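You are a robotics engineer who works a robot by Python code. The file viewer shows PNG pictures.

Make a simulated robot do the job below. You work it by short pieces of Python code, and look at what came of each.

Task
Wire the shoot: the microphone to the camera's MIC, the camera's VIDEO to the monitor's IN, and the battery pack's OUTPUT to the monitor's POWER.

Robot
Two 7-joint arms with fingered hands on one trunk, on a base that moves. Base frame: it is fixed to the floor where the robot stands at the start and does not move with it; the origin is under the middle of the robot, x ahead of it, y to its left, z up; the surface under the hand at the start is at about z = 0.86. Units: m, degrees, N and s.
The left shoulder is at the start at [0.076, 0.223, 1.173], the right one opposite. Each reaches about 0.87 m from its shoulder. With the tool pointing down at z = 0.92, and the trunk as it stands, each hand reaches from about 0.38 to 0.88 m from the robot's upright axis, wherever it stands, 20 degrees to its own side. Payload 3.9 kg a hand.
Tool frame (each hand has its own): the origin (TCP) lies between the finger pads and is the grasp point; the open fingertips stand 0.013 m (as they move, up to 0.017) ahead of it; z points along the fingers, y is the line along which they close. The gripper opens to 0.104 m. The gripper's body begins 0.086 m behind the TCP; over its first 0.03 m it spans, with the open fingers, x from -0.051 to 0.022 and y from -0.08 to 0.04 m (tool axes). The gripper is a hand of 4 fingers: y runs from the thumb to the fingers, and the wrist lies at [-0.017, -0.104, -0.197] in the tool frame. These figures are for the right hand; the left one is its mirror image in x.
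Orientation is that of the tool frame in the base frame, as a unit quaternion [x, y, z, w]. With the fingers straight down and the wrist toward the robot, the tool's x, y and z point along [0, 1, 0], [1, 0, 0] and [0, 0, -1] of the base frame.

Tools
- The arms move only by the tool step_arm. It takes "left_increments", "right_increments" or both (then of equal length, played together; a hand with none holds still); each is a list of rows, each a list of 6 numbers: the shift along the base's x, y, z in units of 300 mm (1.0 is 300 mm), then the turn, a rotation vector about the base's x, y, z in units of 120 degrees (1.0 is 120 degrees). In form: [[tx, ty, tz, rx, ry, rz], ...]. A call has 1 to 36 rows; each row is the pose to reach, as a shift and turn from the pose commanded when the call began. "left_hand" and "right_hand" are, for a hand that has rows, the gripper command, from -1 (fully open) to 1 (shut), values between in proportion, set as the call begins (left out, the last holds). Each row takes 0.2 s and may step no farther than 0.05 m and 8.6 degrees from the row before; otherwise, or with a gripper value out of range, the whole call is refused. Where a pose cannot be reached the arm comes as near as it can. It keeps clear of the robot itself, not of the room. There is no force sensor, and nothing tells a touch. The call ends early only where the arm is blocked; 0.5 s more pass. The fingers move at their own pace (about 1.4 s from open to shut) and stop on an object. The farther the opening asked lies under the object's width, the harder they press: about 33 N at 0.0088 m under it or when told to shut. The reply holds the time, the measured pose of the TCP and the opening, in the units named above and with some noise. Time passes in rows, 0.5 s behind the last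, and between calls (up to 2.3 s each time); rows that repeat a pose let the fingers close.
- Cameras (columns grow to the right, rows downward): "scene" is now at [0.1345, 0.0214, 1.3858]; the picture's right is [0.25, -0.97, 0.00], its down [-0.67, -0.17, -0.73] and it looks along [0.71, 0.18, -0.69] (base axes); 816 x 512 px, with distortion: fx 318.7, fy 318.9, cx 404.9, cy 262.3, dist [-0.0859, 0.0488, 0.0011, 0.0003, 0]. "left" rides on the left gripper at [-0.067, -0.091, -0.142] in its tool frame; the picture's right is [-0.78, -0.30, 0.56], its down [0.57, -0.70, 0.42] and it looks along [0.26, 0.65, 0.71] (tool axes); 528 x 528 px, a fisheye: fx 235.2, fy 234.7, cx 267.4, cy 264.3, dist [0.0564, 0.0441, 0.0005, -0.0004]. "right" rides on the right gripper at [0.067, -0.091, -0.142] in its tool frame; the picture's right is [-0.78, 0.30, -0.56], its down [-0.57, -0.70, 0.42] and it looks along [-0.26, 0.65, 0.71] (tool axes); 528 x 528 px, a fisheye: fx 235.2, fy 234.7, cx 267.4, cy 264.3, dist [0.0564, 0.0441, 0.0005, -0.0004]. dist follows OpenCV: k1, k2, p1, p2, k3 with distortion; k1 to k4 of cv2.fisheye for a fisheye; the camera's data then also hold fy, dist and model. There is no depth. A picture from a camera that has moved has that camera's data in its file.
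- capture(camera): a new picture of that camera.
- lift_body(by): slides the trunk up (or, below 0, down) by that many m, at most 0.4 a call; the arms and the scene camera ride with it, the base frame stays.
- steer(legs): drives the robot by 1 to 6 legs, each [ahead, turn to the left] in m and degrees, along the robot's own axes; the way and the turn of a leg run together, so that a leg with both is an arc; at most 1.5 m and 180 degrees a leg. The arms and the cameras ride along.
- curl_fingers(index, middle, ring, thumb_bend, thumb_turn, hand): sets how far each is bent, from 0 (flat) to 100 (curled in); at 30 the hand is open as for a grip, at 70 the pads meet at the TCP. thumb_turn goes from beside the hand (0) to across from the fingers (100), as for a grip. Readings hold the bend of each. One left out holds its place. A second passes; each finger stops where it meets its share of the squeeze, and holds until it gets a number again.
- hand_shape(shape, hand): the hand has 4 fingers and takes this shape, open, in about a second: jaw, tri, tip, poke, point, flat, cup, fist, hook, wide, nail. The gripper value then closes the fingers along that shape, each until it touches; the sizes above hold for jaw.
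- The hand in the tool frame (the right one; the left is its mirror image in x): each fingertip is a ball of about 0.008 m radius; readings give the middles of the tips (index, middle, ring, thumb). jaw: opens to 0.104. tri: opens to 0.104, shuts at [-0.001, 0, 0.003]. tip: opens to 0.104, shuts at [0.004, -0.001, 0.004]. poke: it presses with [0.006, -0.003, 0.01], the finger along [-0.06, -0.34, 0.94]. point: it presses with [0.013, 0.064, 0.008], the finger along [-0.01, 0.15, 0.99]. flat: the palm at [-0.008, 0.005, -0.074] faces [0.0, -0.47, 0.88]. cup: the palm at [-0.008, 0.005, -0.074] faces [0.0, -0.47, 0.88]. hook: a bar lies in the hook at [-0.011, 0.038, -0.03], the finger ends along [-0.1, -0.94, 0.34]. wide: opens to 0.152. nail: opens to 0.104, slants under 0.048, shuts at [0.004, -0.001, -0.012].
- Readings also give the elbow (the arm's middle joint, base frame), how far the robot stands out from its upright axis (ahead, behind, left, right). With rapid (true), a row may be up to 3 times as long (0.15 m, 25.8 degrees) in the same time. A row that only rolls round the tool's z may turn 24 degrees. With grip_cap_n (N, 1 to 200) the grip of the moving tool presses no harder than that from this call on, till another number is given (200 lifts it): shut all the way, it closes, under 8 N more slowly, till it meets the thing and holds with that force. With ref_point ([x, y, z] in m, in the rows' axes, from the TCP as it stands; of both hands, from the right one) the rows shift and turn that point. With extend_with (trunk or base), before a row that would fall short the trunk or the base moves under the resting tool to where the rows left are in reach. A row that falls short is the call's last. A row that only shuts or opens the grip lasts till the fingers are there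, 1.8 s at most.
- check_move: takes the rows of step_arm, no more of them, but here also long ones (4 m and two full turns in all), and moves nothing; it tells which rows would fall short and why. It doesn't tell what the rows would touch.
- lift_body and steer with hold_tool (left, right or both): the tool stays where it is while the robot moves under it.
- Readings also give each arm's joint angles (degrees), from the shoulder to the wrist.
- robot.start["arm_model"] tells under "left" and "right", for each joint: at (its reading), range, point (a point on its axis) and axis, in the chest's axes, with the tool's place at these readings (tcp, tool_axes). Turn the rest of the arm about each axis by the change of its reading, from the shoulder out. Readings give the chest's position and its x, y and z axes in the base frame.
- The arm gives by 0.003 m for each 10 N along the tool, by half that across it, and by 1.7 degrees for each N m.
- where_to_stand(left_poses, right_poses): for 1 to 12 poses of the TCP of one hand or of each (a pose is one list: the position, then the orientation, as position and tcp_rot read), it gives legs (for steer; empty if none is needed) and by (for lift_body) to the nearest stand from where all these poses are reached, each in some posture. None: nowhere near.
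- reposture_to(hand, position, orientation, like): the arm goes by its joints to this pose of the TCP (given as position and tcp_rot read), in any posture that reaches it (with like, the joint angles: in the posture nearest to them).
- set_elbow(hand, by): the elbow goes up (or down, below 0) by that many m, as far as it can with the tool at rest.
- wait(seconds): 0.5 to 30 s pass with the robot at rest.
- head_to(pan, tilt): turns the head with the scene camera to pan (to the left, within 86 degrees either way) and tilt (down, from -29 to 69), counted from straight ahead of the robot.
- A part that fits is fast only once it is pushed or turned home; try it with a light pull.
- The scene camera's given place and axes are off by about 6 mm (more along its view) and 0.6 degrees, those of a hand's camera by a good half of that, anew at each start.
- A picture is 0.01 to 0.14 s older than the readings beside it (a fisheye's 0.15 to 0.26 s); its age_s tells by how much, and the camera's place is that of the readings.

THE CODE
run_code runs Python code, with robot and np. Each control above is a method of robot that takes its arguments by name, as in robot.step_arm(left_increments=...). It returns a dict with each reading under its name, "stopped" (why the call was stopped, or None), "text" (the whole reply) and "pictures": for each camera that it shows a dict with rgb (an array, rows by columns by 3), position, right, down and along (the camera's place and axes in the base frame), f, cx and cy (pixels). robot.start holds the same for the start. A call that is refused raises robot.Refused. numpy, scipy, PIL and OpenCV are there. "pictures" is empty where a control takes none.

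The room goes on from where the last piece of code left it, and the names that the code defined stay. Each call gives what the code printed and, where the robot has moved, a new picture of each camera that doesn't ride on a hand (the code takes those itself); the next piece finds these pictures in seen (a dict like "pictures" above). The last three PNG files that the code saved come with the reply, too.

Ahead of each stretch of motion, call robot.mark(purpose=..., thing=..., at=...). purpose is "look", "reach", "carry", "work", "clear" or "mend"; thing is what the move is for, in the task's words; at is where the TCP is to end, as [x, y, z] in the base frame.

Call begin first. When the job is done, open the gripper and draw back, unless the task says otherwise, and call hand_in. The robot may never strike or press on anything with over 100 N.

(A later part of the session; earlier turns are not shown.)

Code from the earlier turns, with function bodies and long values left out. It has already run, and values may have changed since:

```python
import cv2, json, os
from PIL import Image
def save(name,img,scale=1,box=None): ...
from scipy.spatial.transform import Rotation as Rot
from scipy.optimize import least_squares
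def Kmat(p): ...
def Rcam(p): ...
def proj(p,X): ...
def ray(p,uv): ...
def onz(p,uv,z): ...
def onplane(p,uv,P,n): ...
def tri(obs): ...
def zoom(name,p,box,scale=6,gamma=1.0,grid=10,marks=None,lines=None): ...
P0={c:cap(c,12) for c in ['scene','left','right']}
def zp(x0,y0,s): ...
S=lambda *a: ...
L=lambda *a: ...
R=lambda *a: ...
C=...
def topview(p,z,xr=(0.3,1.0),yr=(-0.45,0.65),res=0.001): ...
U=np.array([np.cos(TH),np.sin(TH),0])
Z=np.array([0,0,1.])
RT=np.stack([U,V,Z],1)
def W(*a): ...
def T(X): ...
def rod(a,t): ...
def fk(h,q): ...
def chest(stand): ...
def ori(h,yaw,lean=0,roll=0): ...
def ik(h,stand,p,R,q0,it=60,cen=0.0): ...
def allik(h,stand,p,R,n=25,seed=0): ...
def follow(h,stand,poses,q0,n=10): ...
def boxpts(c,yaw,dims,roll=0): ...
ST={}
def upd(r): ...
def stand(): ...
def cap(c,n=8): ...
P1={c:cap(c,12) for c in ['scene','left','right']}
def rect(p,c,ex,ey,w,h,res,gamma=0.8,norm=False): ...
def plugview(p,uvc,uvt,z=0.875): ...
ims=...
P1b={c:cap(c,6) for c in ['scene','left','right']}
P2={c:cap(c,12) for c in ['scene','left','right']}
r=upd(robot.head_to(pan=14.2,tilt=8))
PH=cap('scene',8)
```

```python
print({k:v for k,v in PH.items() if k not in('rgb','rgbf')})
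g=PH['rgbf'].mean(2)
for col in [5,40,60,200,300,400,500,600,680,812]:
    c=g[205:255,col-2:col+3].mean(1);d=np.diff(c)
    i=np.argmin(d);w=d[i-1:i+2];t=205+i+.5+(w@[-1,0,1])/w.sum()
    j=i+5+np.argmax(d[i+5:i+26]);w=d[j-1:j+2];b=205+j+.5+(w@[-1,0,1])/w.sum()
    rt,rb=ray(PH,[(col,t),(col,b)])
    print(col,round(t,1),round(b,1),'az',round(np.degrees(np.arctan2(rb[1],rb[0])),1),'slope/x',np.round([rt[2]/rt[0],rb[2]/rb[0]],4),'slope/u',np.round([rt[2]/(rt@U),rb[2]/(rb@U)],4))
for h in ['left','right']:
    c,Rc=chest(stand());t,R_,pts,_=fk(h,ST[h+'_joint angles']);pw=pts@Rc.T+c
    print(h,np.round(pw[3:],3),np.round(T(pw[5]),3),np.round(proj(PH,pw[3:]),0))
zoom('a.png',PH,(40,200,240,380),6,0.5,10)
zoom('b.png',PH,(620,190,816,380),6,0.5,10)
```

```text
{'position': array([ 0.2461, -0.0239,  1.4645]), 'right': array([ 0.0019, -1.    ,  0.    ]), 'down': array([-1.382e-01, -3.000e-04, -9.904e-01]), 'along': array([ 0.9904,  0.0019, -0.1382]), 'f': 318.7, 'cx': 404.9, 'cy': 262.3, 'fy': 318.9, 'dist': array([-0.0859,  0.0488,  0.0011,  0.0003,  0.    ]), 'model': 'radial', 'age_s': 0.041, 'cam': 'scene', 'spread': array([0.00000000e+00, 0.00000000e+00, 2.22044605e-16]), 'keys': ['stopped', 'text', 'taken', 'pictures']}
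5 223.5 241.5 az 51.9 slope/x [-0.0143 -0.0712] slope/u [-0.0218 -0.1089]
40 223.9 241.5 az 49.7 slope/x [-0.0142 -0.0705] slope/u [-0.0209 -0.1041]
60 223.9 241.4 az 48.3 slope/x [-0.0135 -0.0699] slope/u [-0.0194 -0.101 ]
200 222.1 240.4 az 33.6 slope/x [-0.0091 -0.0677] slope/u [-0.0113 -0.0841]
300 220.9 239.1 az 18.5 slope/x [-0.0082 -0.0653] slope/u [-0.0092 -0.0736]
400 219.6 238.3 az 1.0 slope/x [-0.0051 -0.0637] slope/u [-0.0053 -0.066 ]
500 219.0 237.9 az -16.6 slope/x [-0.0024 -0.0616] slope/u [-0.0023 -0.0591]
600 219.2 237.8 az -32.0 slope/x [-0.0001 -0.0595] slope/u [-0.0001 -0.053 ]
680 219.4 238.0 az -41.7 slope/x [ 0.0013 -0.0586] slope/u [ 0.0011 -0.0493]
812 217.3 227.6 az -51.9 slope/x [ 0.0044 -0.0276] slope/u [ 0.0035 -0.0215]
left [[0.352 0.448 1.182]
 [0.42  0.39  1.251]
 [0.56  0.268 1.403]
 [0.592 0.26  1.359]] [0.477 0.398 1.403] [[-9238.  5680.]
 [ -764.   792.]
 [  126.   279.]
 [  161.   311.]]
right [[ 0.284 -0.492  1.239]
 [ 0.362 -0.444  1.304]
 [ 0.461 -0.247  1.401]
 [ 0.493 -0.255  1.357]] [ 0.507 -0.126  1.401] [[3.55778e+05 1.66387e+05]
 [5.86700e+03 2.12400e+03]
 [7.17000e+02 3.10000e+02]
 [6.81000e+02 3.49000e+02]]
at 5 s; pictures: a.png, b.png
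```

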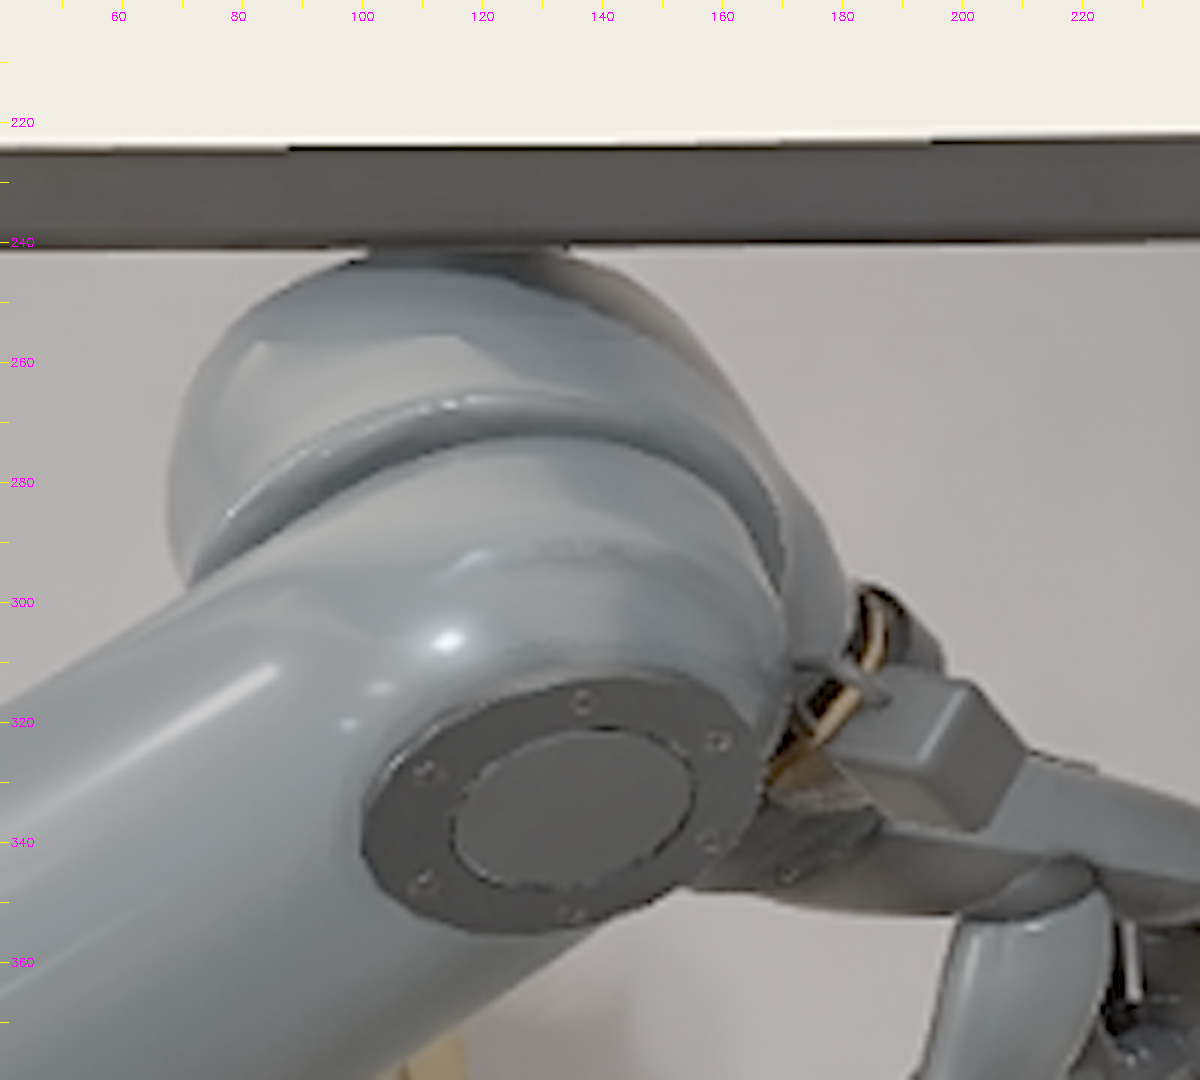

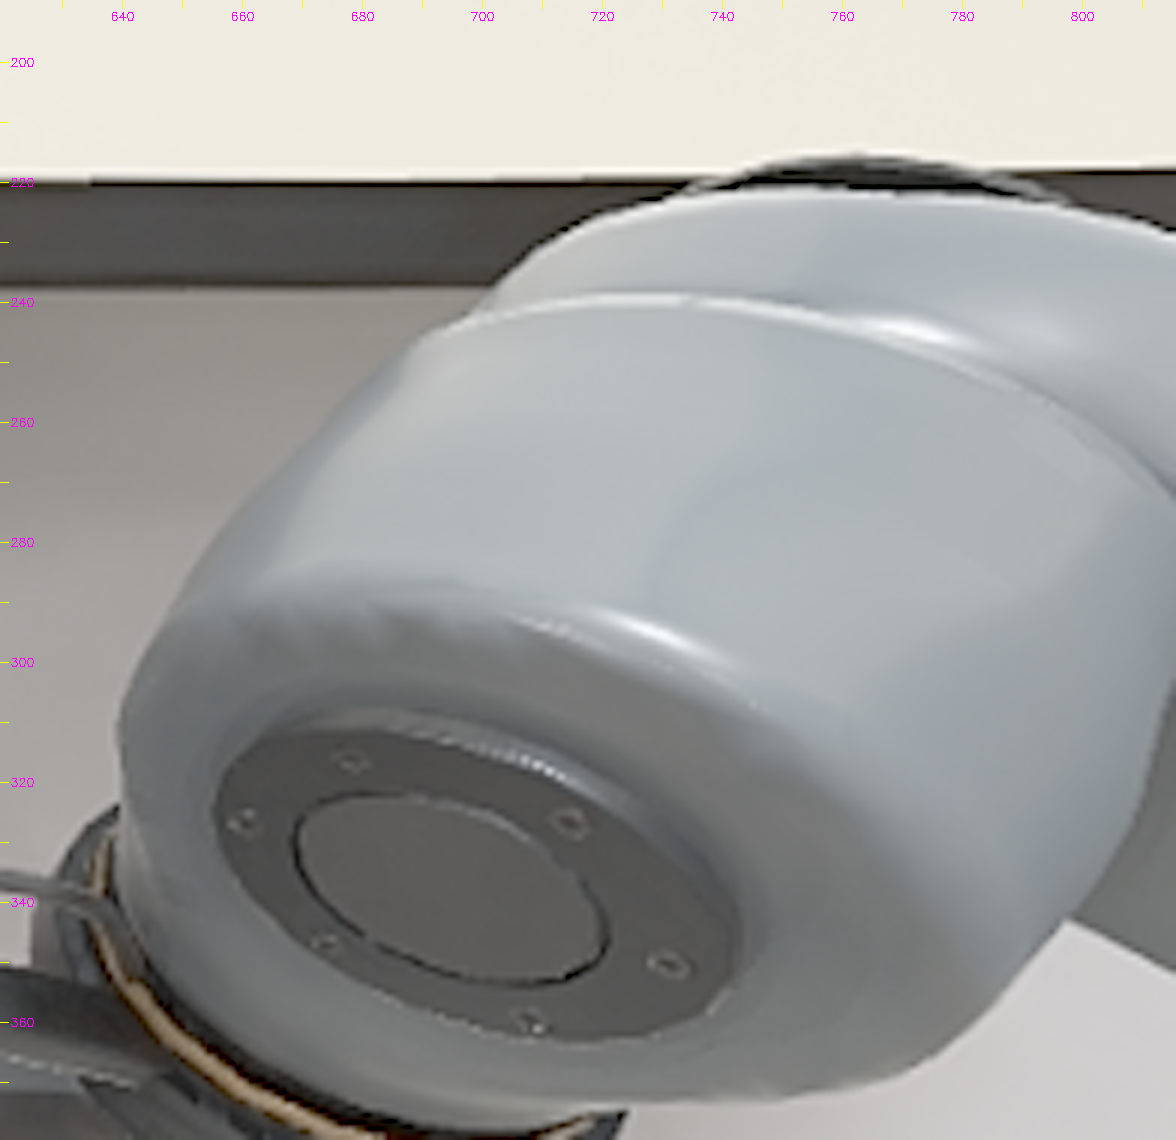

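```python
def gray(p): return p['rgbf'].mean(2).astype(np.float32)
def shift(pa,pb,uv,w=14):
    A=gray(pa);B=gray(pb);u,v=int(uv[0]),int(uv[1])
    Tm=A[v-w:v+w+1,u-w:u+w+1];M=np.array([[1,0,u-w],[0,1,v-w]],np.float32)
    try:
        cc,M=cv2.findTransformECC(Tm,B,M,cv2.MOTION_TRANSLATION,(3,100,1e-6),None,1)
        return M[:,2]-[u-w,v-w]
    except Exception as e: return np.array([np.nan,np.nan])
for c,pts in [('scene',[(464,245),(523,320),(120,352),(336,320)]),('left',[(415,175),(497,265),(415,287),(460,357)]),('right',[(172,226),(182,333),(20,240)])]:
    for uv in pts:
        X=onz(P1[c],uv,0.88);pred=proj(P1b[c],X)[0]-uv
        print(c,uv,'measured',np.round(shift(P1[c],P1b[c],uv),2),'predicted',np.round(pred,2))
r=robot.check_move(left_increments=[[0,0,-0.1,0,0,0]])
print({k:v for k,v in r.items()})
```

```text
scene (464, 245) measured [-0.23 -0.11] predicted [-0.36 -0.1 ]
scene (523, 320) measured [-0.2  -0.03] predicted [-0.31 -0.01]
scene (120, 352) measured [-0.64  0.44] predicted [-0.82  0.48]
scene (336, 320) measured [-1.47  0.02] predicted [-0.52  0.18]
left (415, 175) measured [-0.18  0.15] predicted [0.29 0.51]
left (497, 265) measured [-0.43 -0.49] predicted [0.65 0.86]
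left (415, 287) measured [-0.14 -0.36] predicted [0.44 1.  ]
left (460, 357) measured [-0.12 -1.  ] predicted [0.6  1.23]
right (172, 226) measured [0.22 0.03] predicted [ 0.13 -0.24]
right (182, 333) measured [ 0.31 -0.46] predicted [0.19 0.17]
right (20, 240) measured [ 0.58 -0.05] predicted [-0.36  0.01]
{'stopped': None, 'text': 'every row is in reach\nleft fingertips at the last pose, as now bent (base frame): [[0.708, 0.2, 1.172], [0.655, 0.238, 1.221], [0.656, 0.257, 1.23], [0.596, 0.241, 1.175]]', 'every row is in reach': '', 'left fingertips at the last pose, as now bent (base frame)': [[0.708, 0.2, 1.172], [0.655, 0.238, 1.221], [0.656, 0.257, 1.23], [0.596, 0.241, 1.175]], 'pictures': {}}
at 5 s; pictures: scene
```

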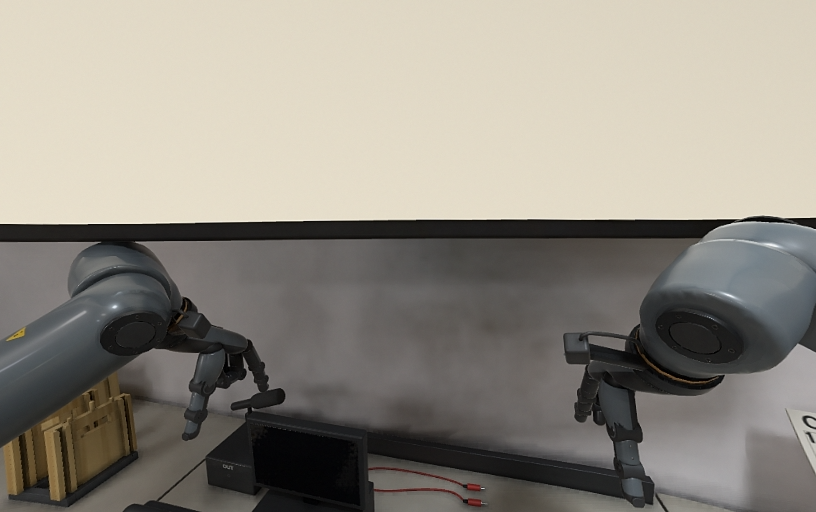

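```python
def pose(h,S_=None):
    S_=S_ or ST; return np.array(S_[h+'_position']),Rot.from_quat(S_[h+'_tcp_rot']).as_matrix()
def handsph(h,op=0.1):
    k=np.clip((op-0.0)/0.1,0,1);yt=op/2+0.008
    S_=[(0.004+0.008*k,yt,0.003,.0085),(0.006+0.007*k,0.02+0.035*k,-0.012,.011),(0.009+0.004*k,0.033+0.012*k,-0.030,.012),(0.012,0.03,-0.05,.011),(0.012,0.02,-0.068,.014),
    (0.002,-yt,0.002,.0085),(0.001,-0.018-0.035*k,-0.016,.011),(0,-0.027-0.02*k,-0.045,.015),(0,-0.033-0.008*k,-0.07,.017),(0,-0.035,-0.09,.018),
    (-0.011,0.03,-0.024,.012),(-0.011,0.008,-0.027,.011),(-0.011,-0.003,-0.045,.009),(-0.011,0.028,-0.048,.011),(-0.012,0.02,-0.068,.014),
    (-0.036,0.026,-0.029,.012),(-0.033,0.004,-0.034,.011),(-0.030,-0.007,-0.054,.009),(-0.037,0.024,-0.05,.011),(-0.037,0.015,-0.07,.014),
    (0.002,-0.005,-0.087,.021),(-0.03,-0.005,-0.087,.021),(0.0,-0.03,-0.105,.023),(-0.028,-0.03,-0.105,.023),(-0.015,-0.055,-0.125,.036),(-0.017,-0.072,-0.153,.044),(-0.017,-0.104,-0.197,.058),
    (0.070,-0.097,-0.149,.022),(0.04,-0.085,-0.148,.012)]
    S_=np.array(S_)
    if h=='left': S_[:,0]*=-1
    return S_
def drawsph(img,p,box,scale,Cw,rad):
    for c,r_ in zip(Cw,rad):
        d=c-p['position'];d/=np.linalg.norm(d);a=np.cross(d,Z);a/=np.linalg.norm(a);b=np.cross(d,a)
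        t=np.linspace(0,2*np.pi,30);uv=proj(p,c+r_*(np.cos(t)[:,None]*a+np.sin(t)[:,None]*b))
        if np.abs(uv).max()<3000: cv2.polylines(img,[np.round((uv-box[:2]+.5)*scale-.5).astype(np.int32)],False,(255,255,0),1,cv2.LINE_AA)
    return img
S_=handsph('left');p_,R_=pose('left');Cw=S_[:,:3]@R_.T+p_
box=(50,230,290,450);Image.fromarray(drawsph(zoom(None,PH,box,5,.6),PH,np.array(box),5,Cw,S_[:,3])).save('a.png')
ZT=0.870
BOX={'cam':[.429,.575,.3425,.553,ZT,.940],'cambody':[.462,.540,.41,.525,.955,1.052],'camhandle':[.493,.509,.425,.512,1.05,1.085],'lens':[.462,.54,.315,.41,.965,1.043],
'bat':[.405,.555,.128,.285,ZT,.974],'bathandle':[.472,.488,.155,.26,.974,1.01],'mon':[.610,.757,.24,.45,ZT,.940],'screen':[.680,.700,.228,.455,.963,1.11],
'mic':[.729,.85,.503,.624,ZT,.943],'mictop':[.76,.86,.49,.62,1.0,1.09]}
def boxlines(b,n=8):
    P=np.array([[b[i],b[2+j],b[4+k]] for i in(0,1) for j in(0,1) for k in(0,1)])@RT.T
    return [np.linspace(P[i],P[j],n) for i in range(8) for j in range(i) if bin(i^j).count('1')==1]
def overlay(name,p,box,scale,keys=None,gamma=.6):
    Ls=[proj(p,l) for k in (keys or BOX) for l in boxlines(BOX[k])]
    return zoom(name,p,box,scale,gamma,lines=[l for l in Ls if np.abs(l).max()<2000])
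overlay('b.png',P0['scene'],(255,115,495,375),5)
overlay('c.png',P0['left'],(230,80,528,360),4)
```

```text
at 5 s; pictures: a.png, b.png, c.png
```

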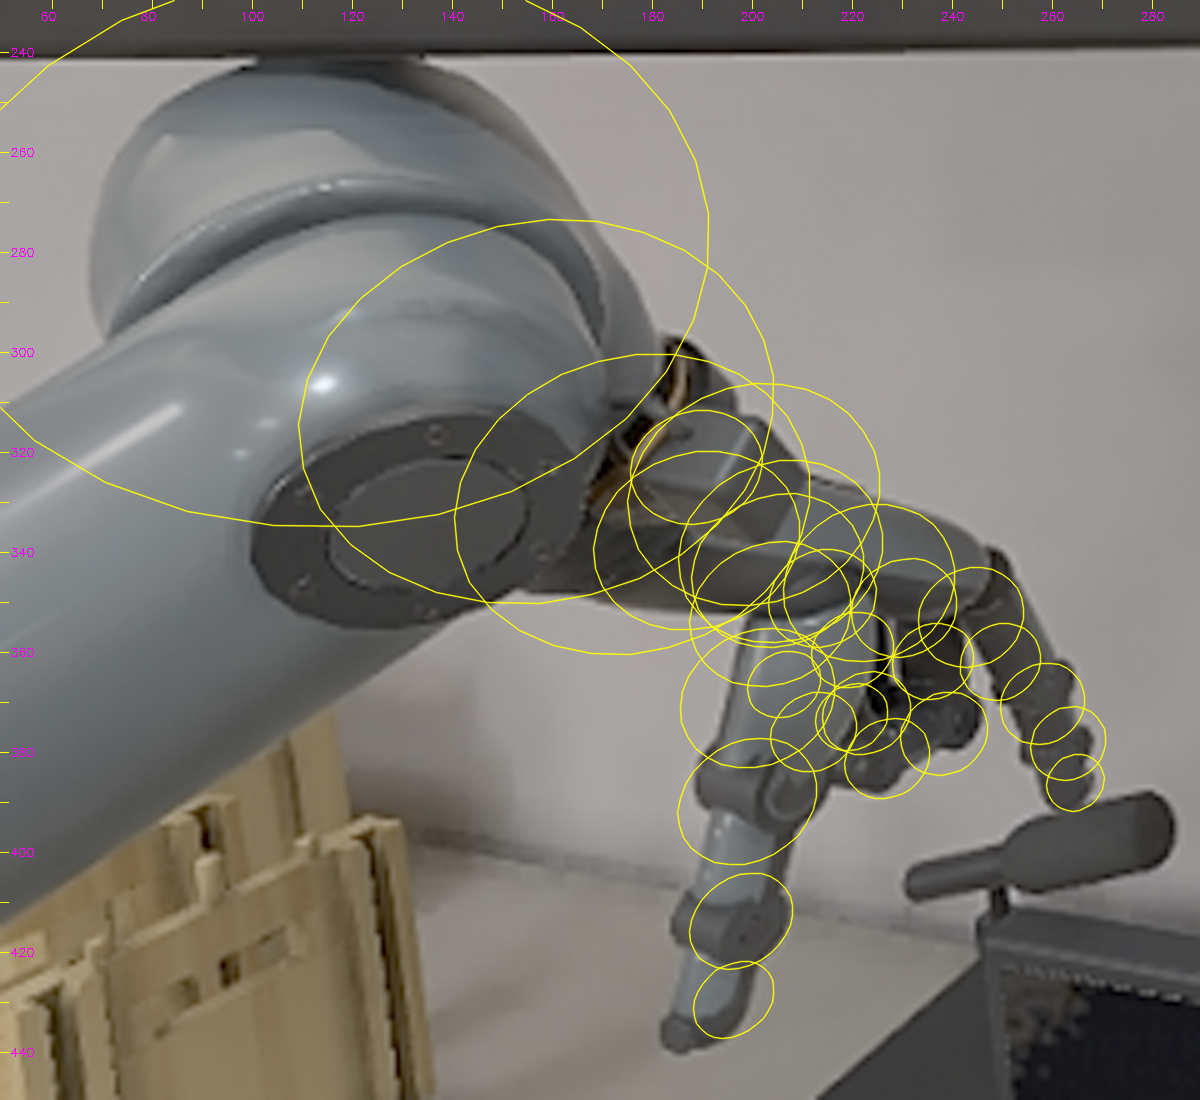

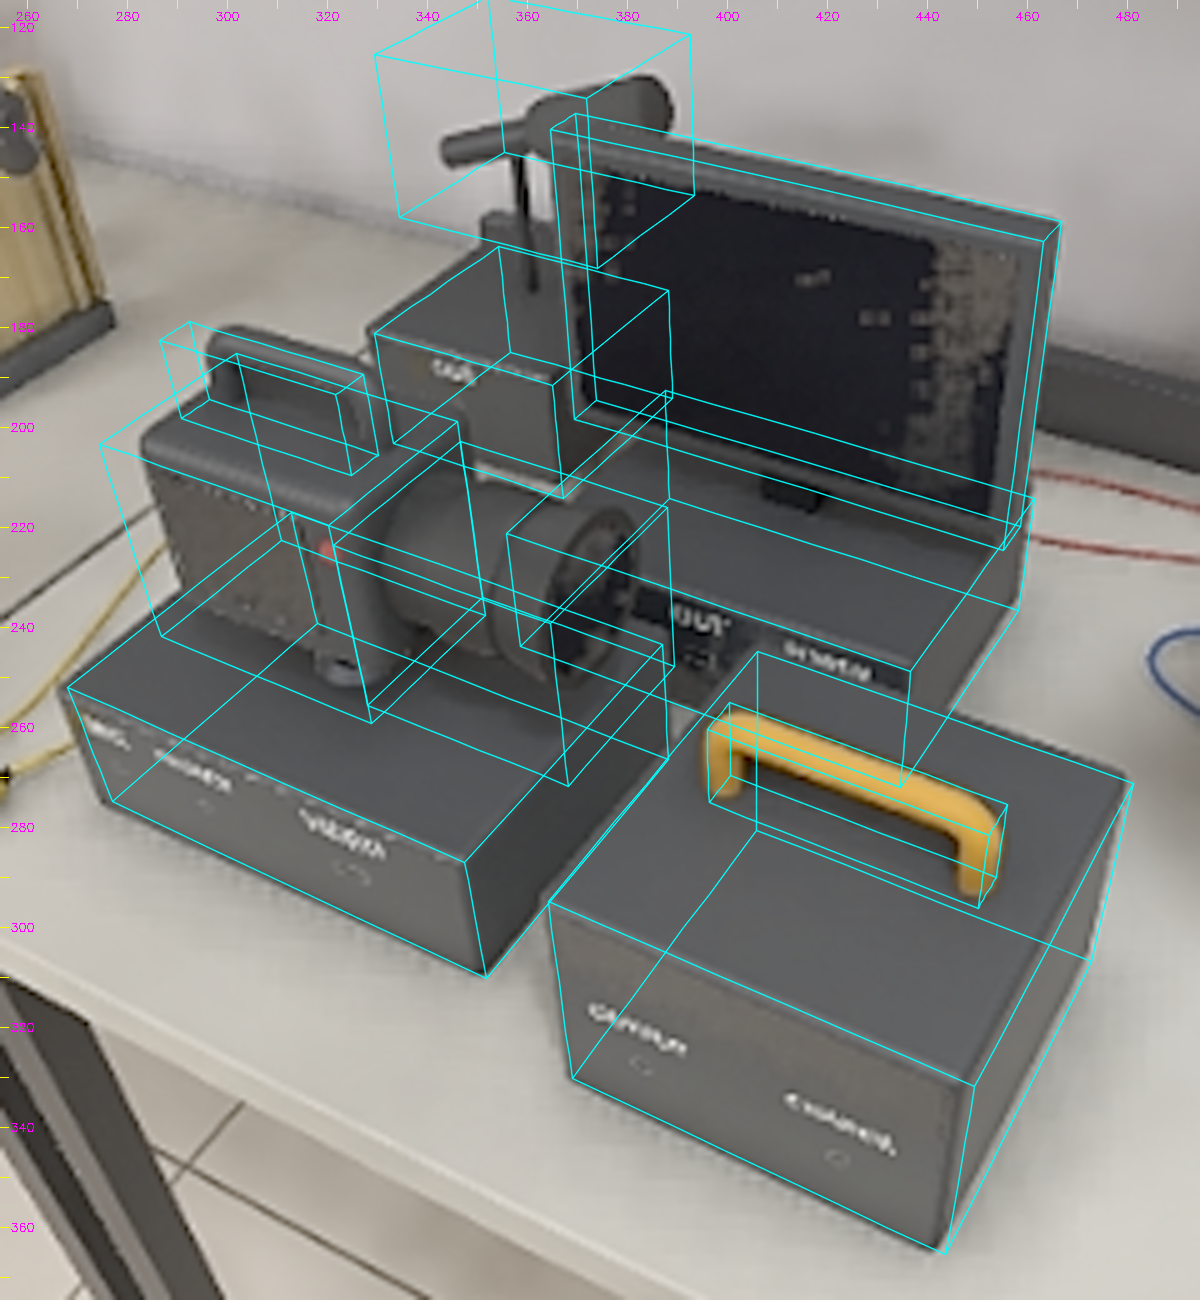

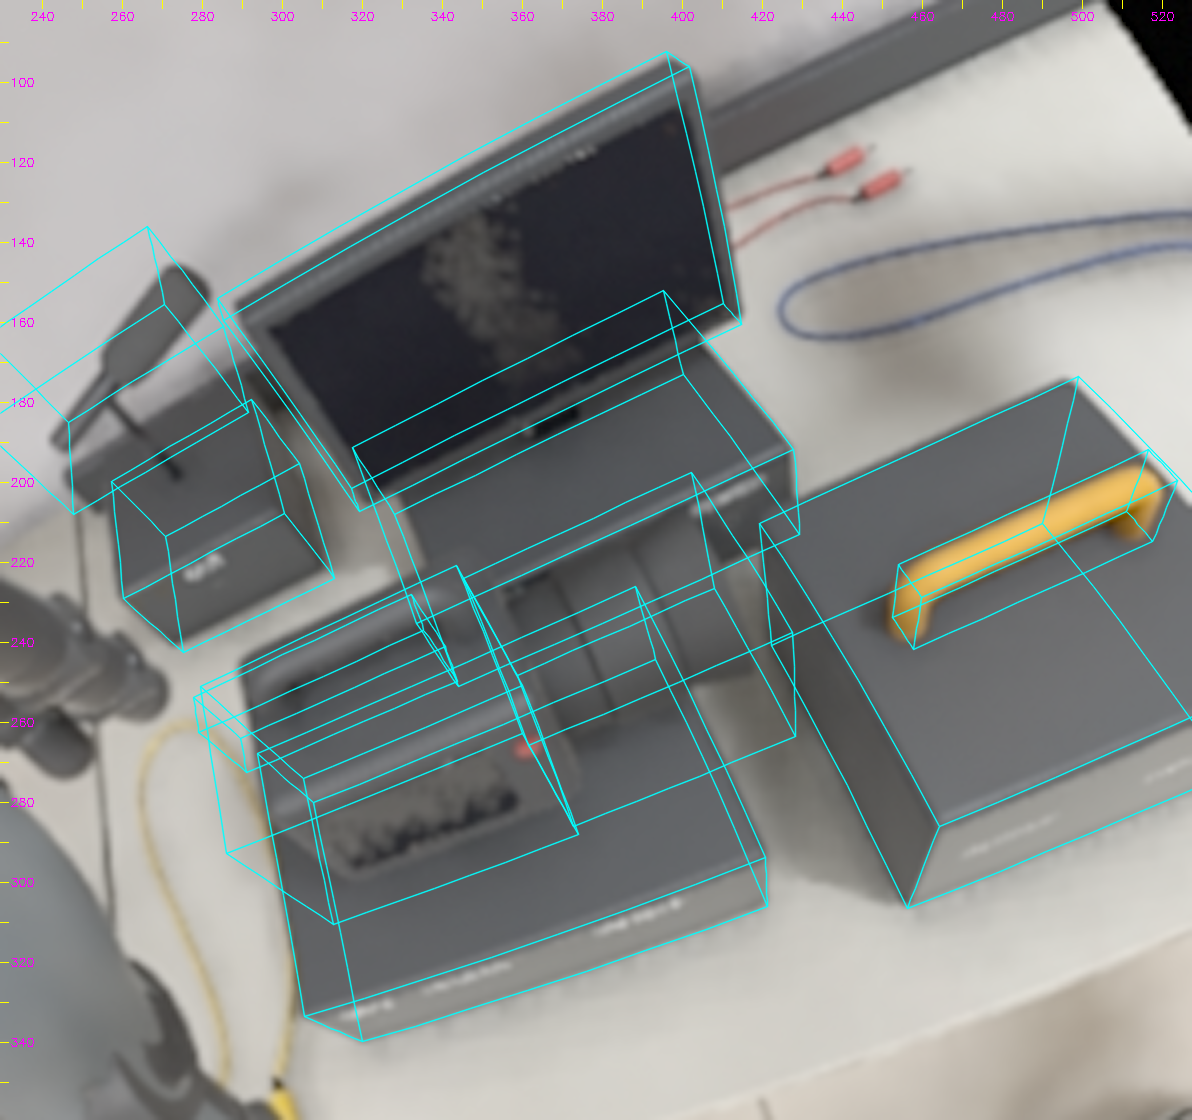

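```python
from scipy.spatial.transform import Slerp
from scipy.interpolate import CubicSpline, PchipInterpolator
BOX['cambody']=[.460,.540,.402,.503,.955,1.054];BOX['camhandle']=[.492,.508,.412,.494,1.05,1.085];BOX['screen']=[.678,.700,.232,.448,.963,1.11]
BOX['table']=[.345,.96,-1.2,1.5,ZT-.03,ZT];BOX['rail']=[.922,.96,-.36,.68,ZT,ZT+.05];BOX['wall']=[.96,1.1,-1.5,1.5,0,2];BOX['crate']=[.62,.8,.865,1.05,ZT,1.03]
def armsph(h,st,q,p,R,op):
    c,Rc=chest(st);t,Rr,pts,axs=fk(h,q);pw=pts@Rc.T+c;aw=axs@Rc.T
    S_=handsph(h,op);out=[np.c_[S_[:,:3]@R.T+p,S_[:,3]]]
    wr=pw[5];a6=aw[5]*(1 if h=='left' else 1)
    ex=[np.r_[wr+0.055*a6,.048],np.r_[wr-0.03*a6,.045]]
    for s in np.linspace(0,1,7): ex.append(np.r_[pw[3]+(wr+0.03*a6-pw[3])*s,.056 if s<.5 else .052])
    for s in np.linspace(0.4,1,4): ex.append(np.r_[pw[1]+(pw[3]-pw[1])*s,.06])
    out.append(np.array(ex));return np.vstack(out)
def clear(Sw,skip=()):
    P=T(Sw[:,:3]);res={}
    for k,b in BOX.items():
        if k in skip: continue
        lo=np.array(b[0::2]);hi=np.array(b[1::2]);d=np.linalg.norm(np.maximum(0,np.maximum(lo-P,P-hi)),axis=1)-Sw[:,3]
        res[k]=(d.min(),int(d.argmin()))
    P=Sw[:,:3];d=np.linalg.norm(np.maximum(0,np.c_[0.52-P[:,0],1.44-P[:,2]]),axis=1)-Sw[:,3];res['cabinet']=(d.min(),int(d.argmin()))
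    return res
def path(p0,R0,wps,step=0.035,astep=7.0,ease=True):
    """smooth path through waypoints; returns list of (p,R)"""
    Ps=np.array([p0]+[w[0] for w in wps]);Rs=Rot.from_matrix([R0]+[w[1] for w in wps])
    d=np.maximum(np.linalg.norm(np.diff(Ps,axis=0),axis=1)/step,np.degrees((Rs[1:]*Rs[:-1].inv()).magnitude())/astep)+1e-6
    s=np.r_[0,np.cumsum(d)];f=PchipInterpolator(s,Ps) if len(s)>2 else (lambda t:Ps[0]+np.outer(t/s[-1],Ps[1]-Ps[0]));sl=Slerp(s,Rs)
    tt=np.linspace(0,s[-1],600);Pd=f(tt);Rd=sl(tt)
    dd=np.maximum(np.linalg.norm(np.diff(Pd,axis=0),axis=1)/step,np.degrees((Rd[1:]*Rd[:-1].inv()).magnitude())/astep);sd=np.r_[0,np.cumsum(dd)]
    Ltot=sd[-1];n=int(np.ceil(Ltot-1e-6));n=max(n,1)
    if ease and n>=3:
        w=np.r_[0.5,np.ones(n-1),0.6,0.3]
    else: w=np.ones(n)
    t=np.interp(np.cumsum(w)/w.sum()*Ltot,sd,tt);t[-1]=s[-1];t=np.minimum(t,s[-1])
    return list(zip(f(t),sl(t).as_matrix()))
def rows(p0,R0,pl): return [np.r_[(p-p0)/0.3,Rot.from_matrix(R@R0.T).as_rotvec(degrees=True)/120].tolist() for p,R in pl]
def sim(h,pl,op=0.03,st=None,q0=None,thr=0.03,skip=(),verbose=True):
    st=st or stand();q=np.array(ST[h+'_joint angles'] if q0 is None else q0);worst={};emax=0
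    for i,(p,R) in enumerate(pl):
        q,e,pts=ik(h,st,p,R,q);emax=max(emax,e)
        for k,(d,j) in clear(armsph(h,st,q,p,R,op),skip).items():
            if d<worst.get(k,(9,))[0]: worst[k]=(round(float(d),3),i,j)
    if verbose: print(h,'rows',len(pl),'ikerr %.4f'%emax,'q',np.round(q),'elbow',np.round(T(pts[3]),2),{k:v for k,v in worst.items() if v[0]<thr})
    return q
CMD={h:pose(h) for h in ['left','right']}
LOG=[]
def show(h='left'):
    p,R=pose(h);print(h,'t',ST['time_s'],'uvz',np.round(T(p),4),'err mm',np.round(T(p-CMD[h][0])*1000,1),'rot err',np.round(T(Rot.from_matrix(R@CMD[h][1].T).as_rotvec(degrees=True)),2),'open',ST[h+'_opening'],'q',ST[h+'_joint angles'],'elbow',np.round(T(ST[h+'_elbow']),2),'chest z',ST['chest position'][2])
def run(pls,grip=None,**kw):
    n=max(len(v) for v in pls.values());a={}
    for h,pl in pls.items():
        pl=list(pl)+[pl[-1]]*(n-len(pl));a[h+'_increments']=rows(*CMD[h],pl)
    for h,g in (grip or {}).items(): a[h+'_hand']=float(g)
    r=upd(robot.step_arm(**a,**kw))
    for h,pl in pls.items():
        CMD[h]=pose(h) if r['stopped'] else pl[-1]
        show(h)
    extra=[l for l in r['text'].split('\n') if not l.startswith(('time_s','left_','right_','trunk tr','robot x','stands','chest','head pan'))]
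    if extra: print(extra)
    LOG.append({k:v for k,v in r.items() if k!='pictures'})
    return r
def gval(op): return 1-op/0.052
LE=25
plL=path(*CMD['left'],[(W(.58,.35,1.165),CMD['left'][1]),(W(.61,.17,1.14),ori('left',-84,12)),(W(.70,.09,1.08),ori('left',-76,LE))])
plR=path(*CMD['right'],[(W(.57,-.16,1.14),CMD['right'][1]),(W(.46,-.38,1.07),ori('right',80,0))])
qL=sim('left',plL,0.06);qR=sim('right',plR,0.1)
st2=stand()[:3]+(1.30,)
sim('left',path(*plL[-1],[(W(.84,.046,.885),ori('left',-76,LE))]),0.025,st2,qL)
sim('right',[plR[-1]],0.1,st2,qR)
print(robot.check_move(left_increments=rows(*CMD['left'],plL))['text'])
print(robot.check_move(right_increments=rows(*CMD['right'],plR))['text'])
```

```text
left rows 13 ikerr 0.0000 q [ 48.  50. -37. 121.  43. -84.  86.] elbow [0.39 0.41 1.1 ] {'cambody': (0.023, 12, 41), 'cabinet': (-0.007, 0, 26)}
right rows 13 ikerr 0.0001 q [ -33.   61.   58.  132. -105.   87. -162.] elbow [ 0.07 -0.47  1.1 ] {'cabinet': (0.02, 0, 30)}
left rows 9 ikerr 0.0000 q [ 49.  19. -58.  56.  25. -38.  80.] elbow [0.41 0.27 1.13] {'table': (0.006, 8, 5)}
right rows 1 ikerr 0.0000 q [ -41.   53.   44.  134. -117.   71. -165.] elbow [ 0.03 -0.44  1.18] {}
every row is in reach
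left fingertips at the last pose, as now bent (base frame): [[0.758, -0.098, 1.083], [0.697, -0.056, 1.116], [0.693, -0.035, 1.117], [0.64, -0.085, 1.079]]
every row is in reach
right fingertips at the last pose, as now bent (base frame): [[0.409, -0.496, 1.067], [0.4, -0.517, 1.066], [0.391, -0.539, 1.07], [0.295, -0.458, 1.069]]
at 5 s; pictures: scene
```

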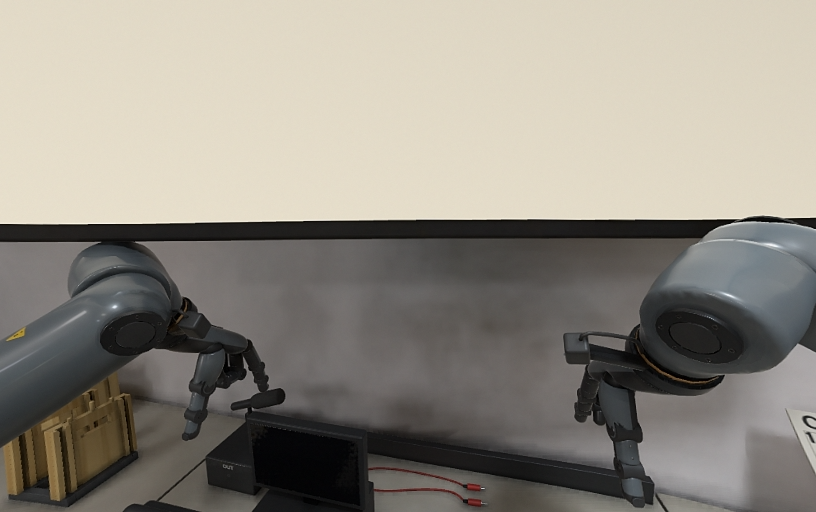

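```python
plL=path(*CMD['left'],[(W(.58,.36,1.17),CMD['left'][1]),(W(.61,.19,1.14),ori('left',-84,10))])
plR=path(*CMD['right'],[(W(.58,-.15,1.15),CMD['right'][1]),(W(.52,-.30,1.07),CMD['right'][1])])
qL=sim('left',plL,0.06);qR=sim('right',plR,0.1)
robot.mark(purpose='reach',thing='microphone cable plug',at=W(.84,.046,.885).tolist())
r=run({'left':plL,'right':plR},{'left':gval(0.024)})
if not r['stopped']:
    r=upd(robot.lift_body(by=0.11,hold_tool='both'));show('left');show('right')
    r=upd(robot.head_to(pan=16,tilt=48));show('left');print(ST['left_fingertips'],ST['left_bend'])
    P3={c:cap(c,10) for c in ['scene','left','right']}
    zoom('a.png',P3['left'],(100,90,500,490),3,0.6)
```

```text
left rows 9 ikerr 0.0000 q [ 44.  71. -19. 136.  67. -93.  72.] elbow [0.33 0.48 1.16] {'cabinet': (-0.008, 0, 26)}
right rows 10 ikerr 0.0001 q [ -10.   71.   34.  129. -107.   87. -155.] elbow [ 0.16 -0.49  1.11] {'cabinet': (0.019, 0, 30)}
left t 8.1 uvz [0.6101 0.1896 1.1391] err mm [ 0.1 -0.4 -0.9] rot err [ 0.15  0.03 -0.09] open 0.0226 q [45.7, 74.2, -21.3, 136.5, 68.3, -90.5, 73.2] elbow [0.32 0.49 1.18] chest z 1.192
right t 8.1 uvz [ 0.5184 -0.3019  1.069 ] err mm [-1.6 -1.9 -1. ] rot err [-0.  0.  0.] open 0.1036 q [-16.1, 75.3, 37.3, 128.7, -104.0, 81.8, -154.6] elbow [ 0.15 -0.5   1.14] chest z 1.192
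["left joints allow a turn about the tool's z of: [230.0, -140.0]", "right joints allow a turn about the tool's z of: [330.0, -10.0]"]
left t 10.3 uvz [0.6105 0.19   1.1388] err mm [ 0.5 -0.  -1.2] rot err [ 0.16  0.03 -0.  ] open 0.0226 q [31.9, 74.1, -30.1, 139.5, 50.7, -78.9, 75.6] elbow [0.29 0.5  1.25] chest z 1.2992
right t 10.3 uvz [ 0.5193 -0.3003  1.0676] err mm [-0.7 -0.3 -2.4] rot err [ 0.07  0.09 -0.  ] open 0.1036 q [-24.0, 68.5, 25.5, 130.8, -118.2, 68.9, -155.4] elbow [ 0.12 -0.48  1.21] chest z 1.2992
left t 11.8 uvz [0.6105 0.19   1.1393] err mm [ 0.5 -0.  -0.7] rot err [ 0.16  0.03 -0.  ] open 0.0226 q [31.9, 74.2, -30.1, 139.5, 50.7, -79.0, 75.6] elbow [0.29 0.5  1.25] chest z 1.2992
[[-0.0076, 0.0176, 0.0037], [0.011, -0.0039, -0.0444], [0.03, -0.0075, -0.0546], [-0.0004, -0.0209, 0.0036]] [61.0, 93.0, 95.0, 61.0, 100.0]
at 12 s; pictures: scene, a.png
```

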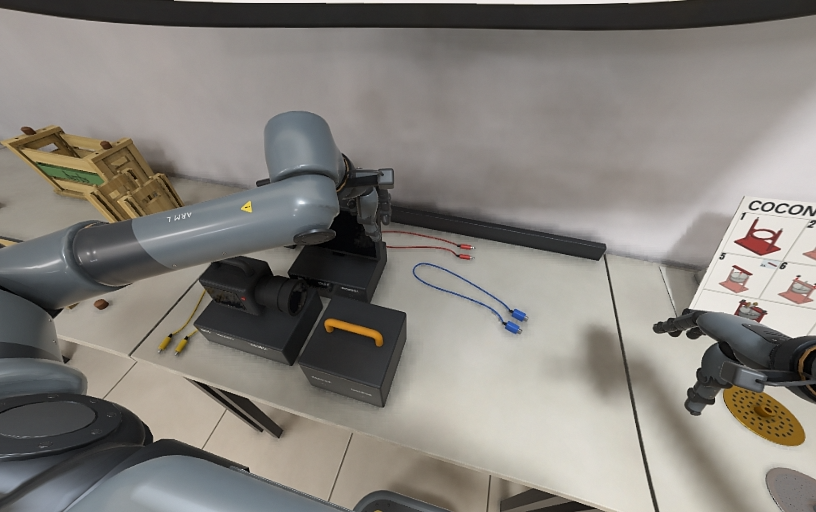

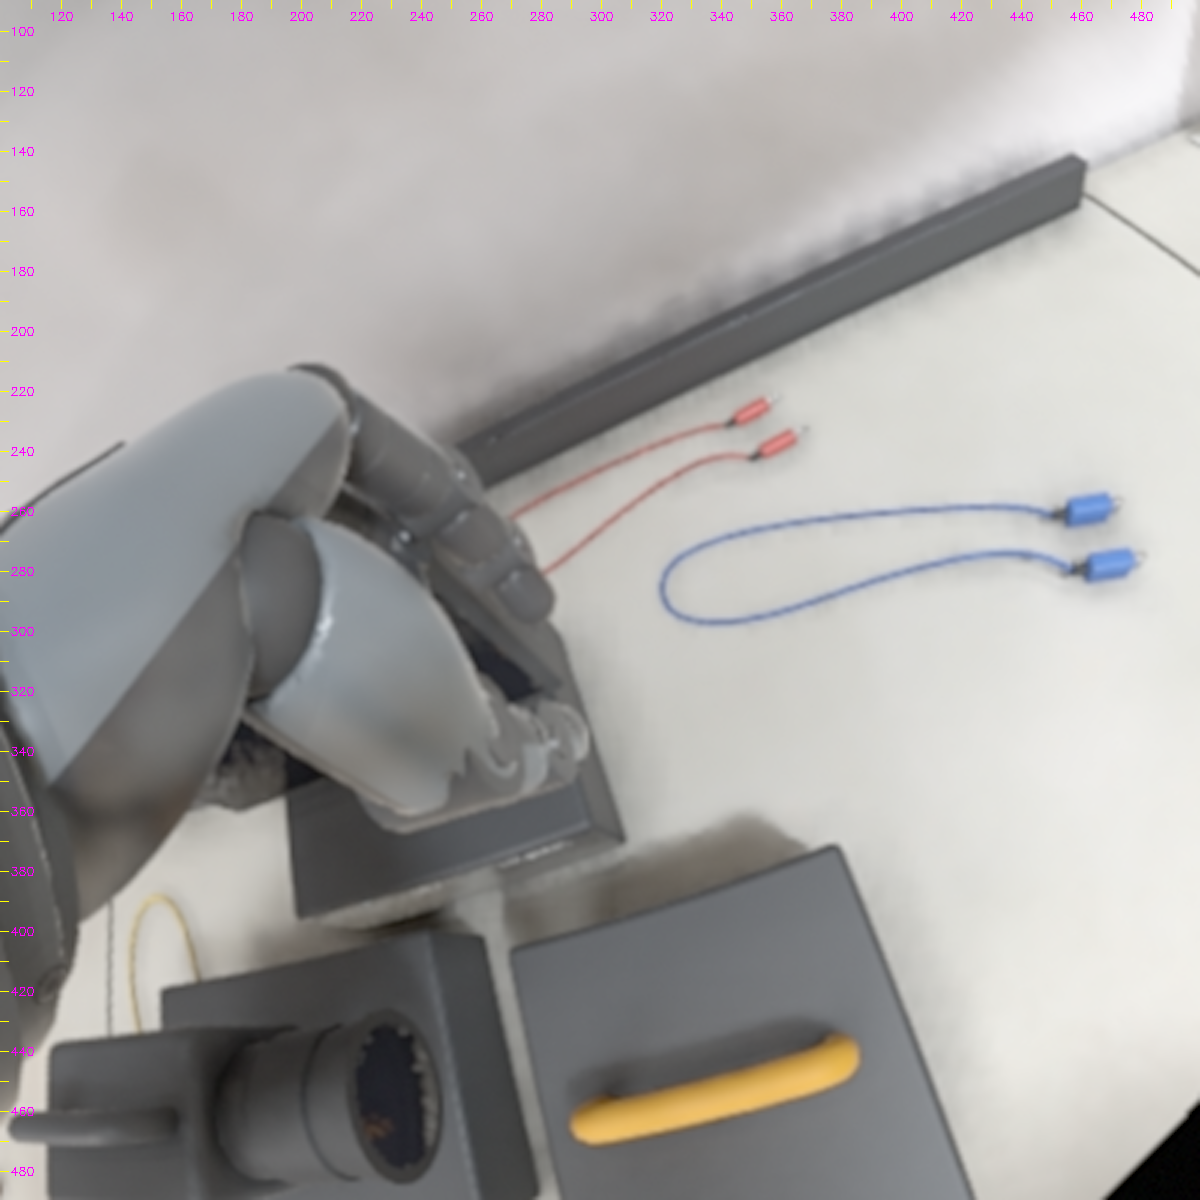

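```python
def colmask(p,col):
    im=p['rgbf'];R_,G_,B_=im[...,0],im[...,1],im[...,2];s=im.sum(2)+30
    if col=='red': return (R_-np.maximum(G_,B_))/s*3
    if col=='blue': return (B_-R_)/s*3
    if col=='yellow': return ((R_+G_)/2-B_)/s*3
def blob(p,col,X,d,half=0.0175,rad=0.012):
    """centroid and direction of a plug body near 3D point X with axis d"""
    m=colmask(p,col);uv=proj(p,X)[0];a=proj(p,X+d*half)[0]-proj(p,X-d*half)[0];a/=2;la=np.linalg.norm(a);ea=a/la
    w=np.cross(d,X-p['position']);w/=np.linalg.norm(w);lb=np.linalg.norm(proj(p,X+w*rad)[0]-uv)+1
    n=int(la+lb+8);u0,v0=int(uv[0])-n,int(uv[1])-n
    if u0<0 or v0<0 or u0+2*n>=m.shape[1] or v0+2*n>=m.shape[0]: return None
    s=4;sub=cv2.resize(m[v0:v0+2*n,u0:u0+2*n],None,fx=s,fy=s,interpolation=cv2.INTER_CUBIC)
    vv,uu=np.mgrid[:2*n*s,:2*n*s];uu=(uu+.5)/s-.5+u0;vv=(vv+.5)/s-.5+v0
    for it in range(6):
        al=(uu-uv[0])*ea[0]+(vv-uv[1])*ea[1];be=-(uu-uv[0])*ea[1]+(vv-uv[1])*ea[0]
        win=(np.abs(al)<la+.5)&(np.abs(be)<lb);pk=np.percentile(sub[win],90);bg=np.percentile(sub[win],10)
        if pk-bg<0.15: return None
        wt=np.clip(((sub-bg)/(pk-bg)-.3)/.3,0,1)*win
        uv=np.array([(wt*uu).sum(),(wt*vv).sum()])/wt.sum()
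    Cv=np.cov(np.stack([uu.ravel(),vv.ravel()]),aweights=wt.ravel());ev,evec=np.linalg.eigh(Cv);e=evec[:,1]*np.sign(evec[:,1]@ea)
    return uv,e,np.sqrt(12*ev[::-1])
def dirv(yaw): return W(np.cos(np.radians(yaw)),np.sin(np.radians(yaw)),0)
VIEWS={}
def addviews(n,P):
    for c in P: VIEWS[n+c[0]]=P[c]
addviews('0',P0);addviews('1',P1);addviews('2',P2);addviews('3',P3);VIEWS['Hs']=PH
OBS=[] # (view,point,uv,sigma)
PT={'r1':W(.875,.048,.875),'r2':W(.836,.045,.875),'b1':W(.685,-.11,.88),'b2':W(.642,-.095,.88),'y1':W(.39,.645,.875),'y2':W(.393,.606,.875)}
PD={'r1':-76,'r2':-76,'b1':-100,'b2':-100,'y1':-166,'y2':-166};COL={'r':'red','b':'blue','y':'yellow'}
vis={'0s':'r1 r2 b1 b2 y1 y2','0l':'r1 r2','0r':'r1 r2 b2','1s':'r1 r2 b1 b2 y1 y2','1l':'r1 r2','1r':'r1 r2 b1 b2','2s':'r1 r2 b1 b2 y1 y2','2l':'r1 r2 y1 y2','2r':'r1 r2 b1 b2','Hs':'r1','3s':'r1 r2 b1 b2 y1 y2','3l':'r1 r2 b1 b2'}
DIRS={}
for vn,ks in vis.items():
    for k in ks.split():
        b=blob(VIEWS[vn],COL[k[0]],PT[k],dirv(PD[k]),rad=.016 if k[0]=='b' else .012)
        if b is None: print('none',vn,k);continue
        OBS.append((vn,k,b[0],0.25));DIRS[vn,k]=b
for k,v in C.items():
    if k.startswith('redplug'): continue
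    PT[k]=tri(v)[0]
    for p,uv in v: OBS.append(('0'+p['cam'][0],k,np.array(uv),0.8))
def addobs(vn,z_,lst,sig=0.8):
    for k,X,Y in lst:
        OBS.append((vn,k,np.array(z_(X,Y)),sig))
        if k not in PT: PT[k]=onz(VIEWS[vn],z_(X,Y),0.92)[0]
addobs('1s',zp(140,190,5),[('bat tfl',637,862),('bat tfr',1137,993),('bat tbr',1293,567),('bat bfl',735,1022),('bat bfr',1167,1143),('cam tfl',32,667),('cam tfr',555,800),('cam bfl',135,780),('cam bfr',620,909),('cam tbr',775,463),('mon tfr',1058,453),('mic tfl',414,139),('mic bfl',463,246),('mic bfr',672,279),('red dot',316,479)])
addobs('1l',zp(180,60,4),[('bat tbl',935,1057),('bat tbr',1273,813),('mon tfr',945,900),('cam tbr',775,1103),('mon tfl',572,1154)])
addobs('0r',zp(0,50,4),[('mon tfl',297,432),('mon bfr',505,771)])
addobs('1r',zp(0,60,4),[('mon bfr',78,750),('mon bbr',316,556),('mon tfr',37,667),('bat tbr',85,903)])
addobs('3l',zp(100,90,3),[('bat tbl',513,952),('bat tbr',836,845),('mon tfl',298,917),('mon bfr',625,841)])
MOUNT={c:np.zeros(6) for c in['scene','left','right']};VN={}
def corr(p,m=None,n=None):
    m=MOUNT[p['cam']] if m is None else m
    if n is not None: m=m+n
    Rc=Rcam(p);q=dict(p);q['position']=p['position']+Rc@m[:3];R2=Rc@Rot.from_rotvec(m[3:]).as_matrix();q['right'],q['down'],q['along']=R2.T;return q
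def cv(vn): return corr(VIEWS[vn],None,VN.get(vn))
TOOLOBS=[]
def BA(sp=0.0004,sr=0.0008,verbose=True):
    vs=sorted({o[0] for o in OBS});ks=sorted({o[1] for o in OBS});cs=['scene','left','right']
    x0=np.r_[np.concatenate([MOUNT[c] for c in cs]),np.zeros(6*len(vs)),np.concatenate([PT[k] for k in ks])]
    byv={v:[o for o in OBS if o[0]==v] for v in vs};ki={k:i for i,k in enumerate(ks)}
    pri={'scene':np.r_[.004,.004,.006,[.007]*3],'left':np.r_[.002,.002,.0035,[.004]*3],'right':np.r_[.002,.002,.0035,[.004]*3]}
    def f(x,det=False):
        M=dict(zip(cs,x[:18].reshape(3,6)));N=x[18:18+6*len(vs)].reshape(-1,6);X=x[18+6*len(vs):].reshape(-1,3);r=[];D={}
        for i,v in enumerate(vs):
            q=corr(VIEWS[v],M[VIEWS[v]['cam']],N[i]);o=byv[v]
            e=proj(q,X[[ki[a[1]] for a in o]])-np.array([a[2] for a in o]);D[v]=e
            r.append((e/np.array([a[3] for a in o])[:,None]).ravel());r.append(N[i]/np.r_[[sp]*3,[sr]*3])
        for c in cs: r.append(M[c]/pri[c])
        for fn in TOOLOBS: r.append(np.atleast_1d(fn(M,dict(zip(ks,X)))))
        return D if det else np.concatenate(r)
    s=least_squares(f,x0,loss='soft_l1',f_scale=1.5,x_scale=1e-3);x=s.x
    for i,c in enumerate(cs): MOUNT[c]=x[6*i:6*i+6]
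    for i,v in enumerate(vs): VN[v]=x[18+6*i:24+6*i]
    for i,k in enumerate(ks): PT[k]=x[18+6*len(vs)+3*i:][:3]
    sd=np.sqrt(np.diag(np.linalg.inv(s.jac.T@s.jac)))
    if verbose:
        for i,c in enumerate(cs): print(c,np.round(MOUNT[c][:3]*1e3,1),np.round(np.degrees(MOUNT[c][3:]),2),'sd',np.round(sd[6*i:6*i+3]*1e3,1),np.round(np.degrees(sd[6*i+3:6*i+6]),2))
        D=f(x,True)
        print('outliers',[(v,o[1],np.round(e,1).tolist()) for v in vs for o,e in zip(byv[v],D[v]) if np.linalg.norm(e)>2.5*o[3]])
    return {k:sd[18+6*len(vs)+3*i:][:3] for i,k in enumerate(ks)}
SD=BA()
for k in sorted(PT): print(k,np.round(T(PT[k]),4),np.round(SD[k]*1e3,1))
def yawof(vn,k):
    uv,e,_=DIRS[vn,k];q=cv(vn);d=T(onz(q,uv+e,PT[k][2])[0]-onz(q,uv-e,PT[k][2])[0]);return round(np.degrees(np.arctan2(d[1],d[0])),1)
for k in PD: print(k,[(vn,yawof(vn,k)) for vn,kk in DIRS if kk==k])
```

```text
scene [0.9 3.5 1.4] [-0.09  0.28  0.4 ] sd [1.7 1.9 1.5] [0.15 0.13 0.09]
left [-2.1 -0.4  0. ] [-0.07  0.02  0.31] sd [1.7 1.4 2. ] [0.13 0.17 0.09]
right [-0.  -1.1 10.6] [0.02 0.02 0.09] sd [1.4 1.5 2. ] [0.14 0.15 0.12]
outliers [('0s', 'b1', [1.9, -2.6]), ('0s', 'b2', [-1.8, 1.5]), ('1r', 'bat tbr', [2.0, 0.6])]
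b1 [ 0.6839 -0.1115  0.8706] [2.  1.7 2.9]
b2 [ 0.6457 -0.0984  0.8728] [1.9 1.6 2.8]
bat bfl [0.4061 0.2837 0.8618] [2.1 1.9 3.5]
bat bfr [0.4047 0.1293 0.8626] [2.  1.7 4.3]
bat tbl [0.5597 0.2824 0.9666] [2.1 1.9 3. ]
bat tbr [0.5588 0.1283 0.9671] [1.8 1.6 2.5]
bat tfl [0.4064 0.2845 0.9662] [1.9 1.8 2.8]
bat tfr [0.4054 0.1299 0.9674] [1.9 1.6 3.3]
cam bfl [0.4313 0.5567 0.8614] [3.  3.3 4.5]
cam bfr [0.4314 0.3432 0.8623] [2.3 2.1 3.7]
cam tbr [0.5852 0.3433 0.9343] [2.4 2.1 3.2]
cam tfl [0.4338 0.5606 0.9287] [2.9 3.2 3.9]
cam tfr [0.432  0.3421 0.9323] [2.2 2.  3.2]
mic bfl [0.7446 0.6334 0.8636] [5.4 4.1 5.1]
mic bfr [0.7518 0.5125 0.8578] [6.1 3.1 5.5]
mic tfl [0.7427 0.6312 0.9326] [5.1 3.7 4.2]
mic tfr [0.7462 0.5084 0.9318] [7.3 2.9 5.8]
mon bbr [0.7706 0.2396 0.8631] [4.5 2.4 5.1]
mon bfr [0.6154 0.2359 0.8689] [2.8 2.6 5.7]
mon tfl [0.6134 0.4325 0.9302] [2.8 3.  4.5]
mon tfr [0.6172 0.2383 0.9319] [2.2 1.8 2.8]
r1 [0.8774 0.0428 0.8666] [2.7 1.7 3. ]
r2 [0.8385 0.0397 0.8667] [2.5 1.7 2.9]
red dot [0.4676 0.4126 1.0312] [2.4 2.  2.7]
scr br [0.6846 0.2256 0.9622] [3.1 2.  3.6]
scr tl [0.6831 0.4486 1.1042] [3.8 2.7 3.5]
scr tr [0.6873 0.2238 1.1008] [2.8 1.8 2.6]
y1 [0.3964 0.6473 0.8641] [2.1 2.9 2.9]
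y2 [0.4017 0.6063 0.8645] [2.1 2.7 2.9]
r1 [('0s', np.float64(-83.3)), ('0l', np.float64(-84.0)), ('0r', np.float64(-84.4)), ('1s', np.float64(-85.8)), ('1l', np.float64(-86.4)), ('1r', np.float64(-86.8)), ('2s', np.float64(-84.7)), ('2l', np.float64(-85.5)), ('2r', np.float64(-86.2)), ('Hs', np.float64(-87.7)), ('3s', np.float64(-84.7)), ('3l', np.float64(-85.4))]
r2 [('0s', np.float64(-86.1)), ('0l', np.float64(-86.8)), ('0r', np.float64(-84.4)), ('1s', np.float64(-85.7)), ('1l', np.float64(-86.1)), ('1r', np.float64(-85.6)), ('2s', np.float64(-85.9)), ('2l', np.float64(-87.2)), ('2r', np.float64(-86.6)), ('3s', np.float64(-86.9)), ('3l', np.float64(-87.1))]
b1 [('0s', np.float64(-31.2)), ('1s', np.float64(-110.1)), ('1r', np.float64(-108.9)), ('2s', np.float64(-110.0)), ('2r', np.float64(-109.8)), ('3s', np.float64(-109.8)), ('3l', np.float64(-101.5))]
b2 [('0s', np.float64(-34.2)), ('0r', np.float64(-105.1)), ('1s', np.float64(-107.9)), ('1r', np.float64(-109.4)), ('2s', np.float64(-110.0)), ('2r', np.float64(-109.5)), ('3s', np.float64(-111.2)), ('3l', np.float64(-102.3))]
y1 [('0s', np.float64(-175.8)), ('1s', np.float64(-177.6)), ('2s', np.float64(-176.3)), ('2l', np.float64(-174.0)), ('3s', np.float64(-175.5))]
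y2 [('0s', np.float64(-174.0)), ('1s', np.float64(-176.6)), ('2s', np.float64(-176.5)), ('2l', np.float64(-173.8)), ('3s', np.float64(-175.7))]
at 12 s; pictures: none, as the robot has not moved
```

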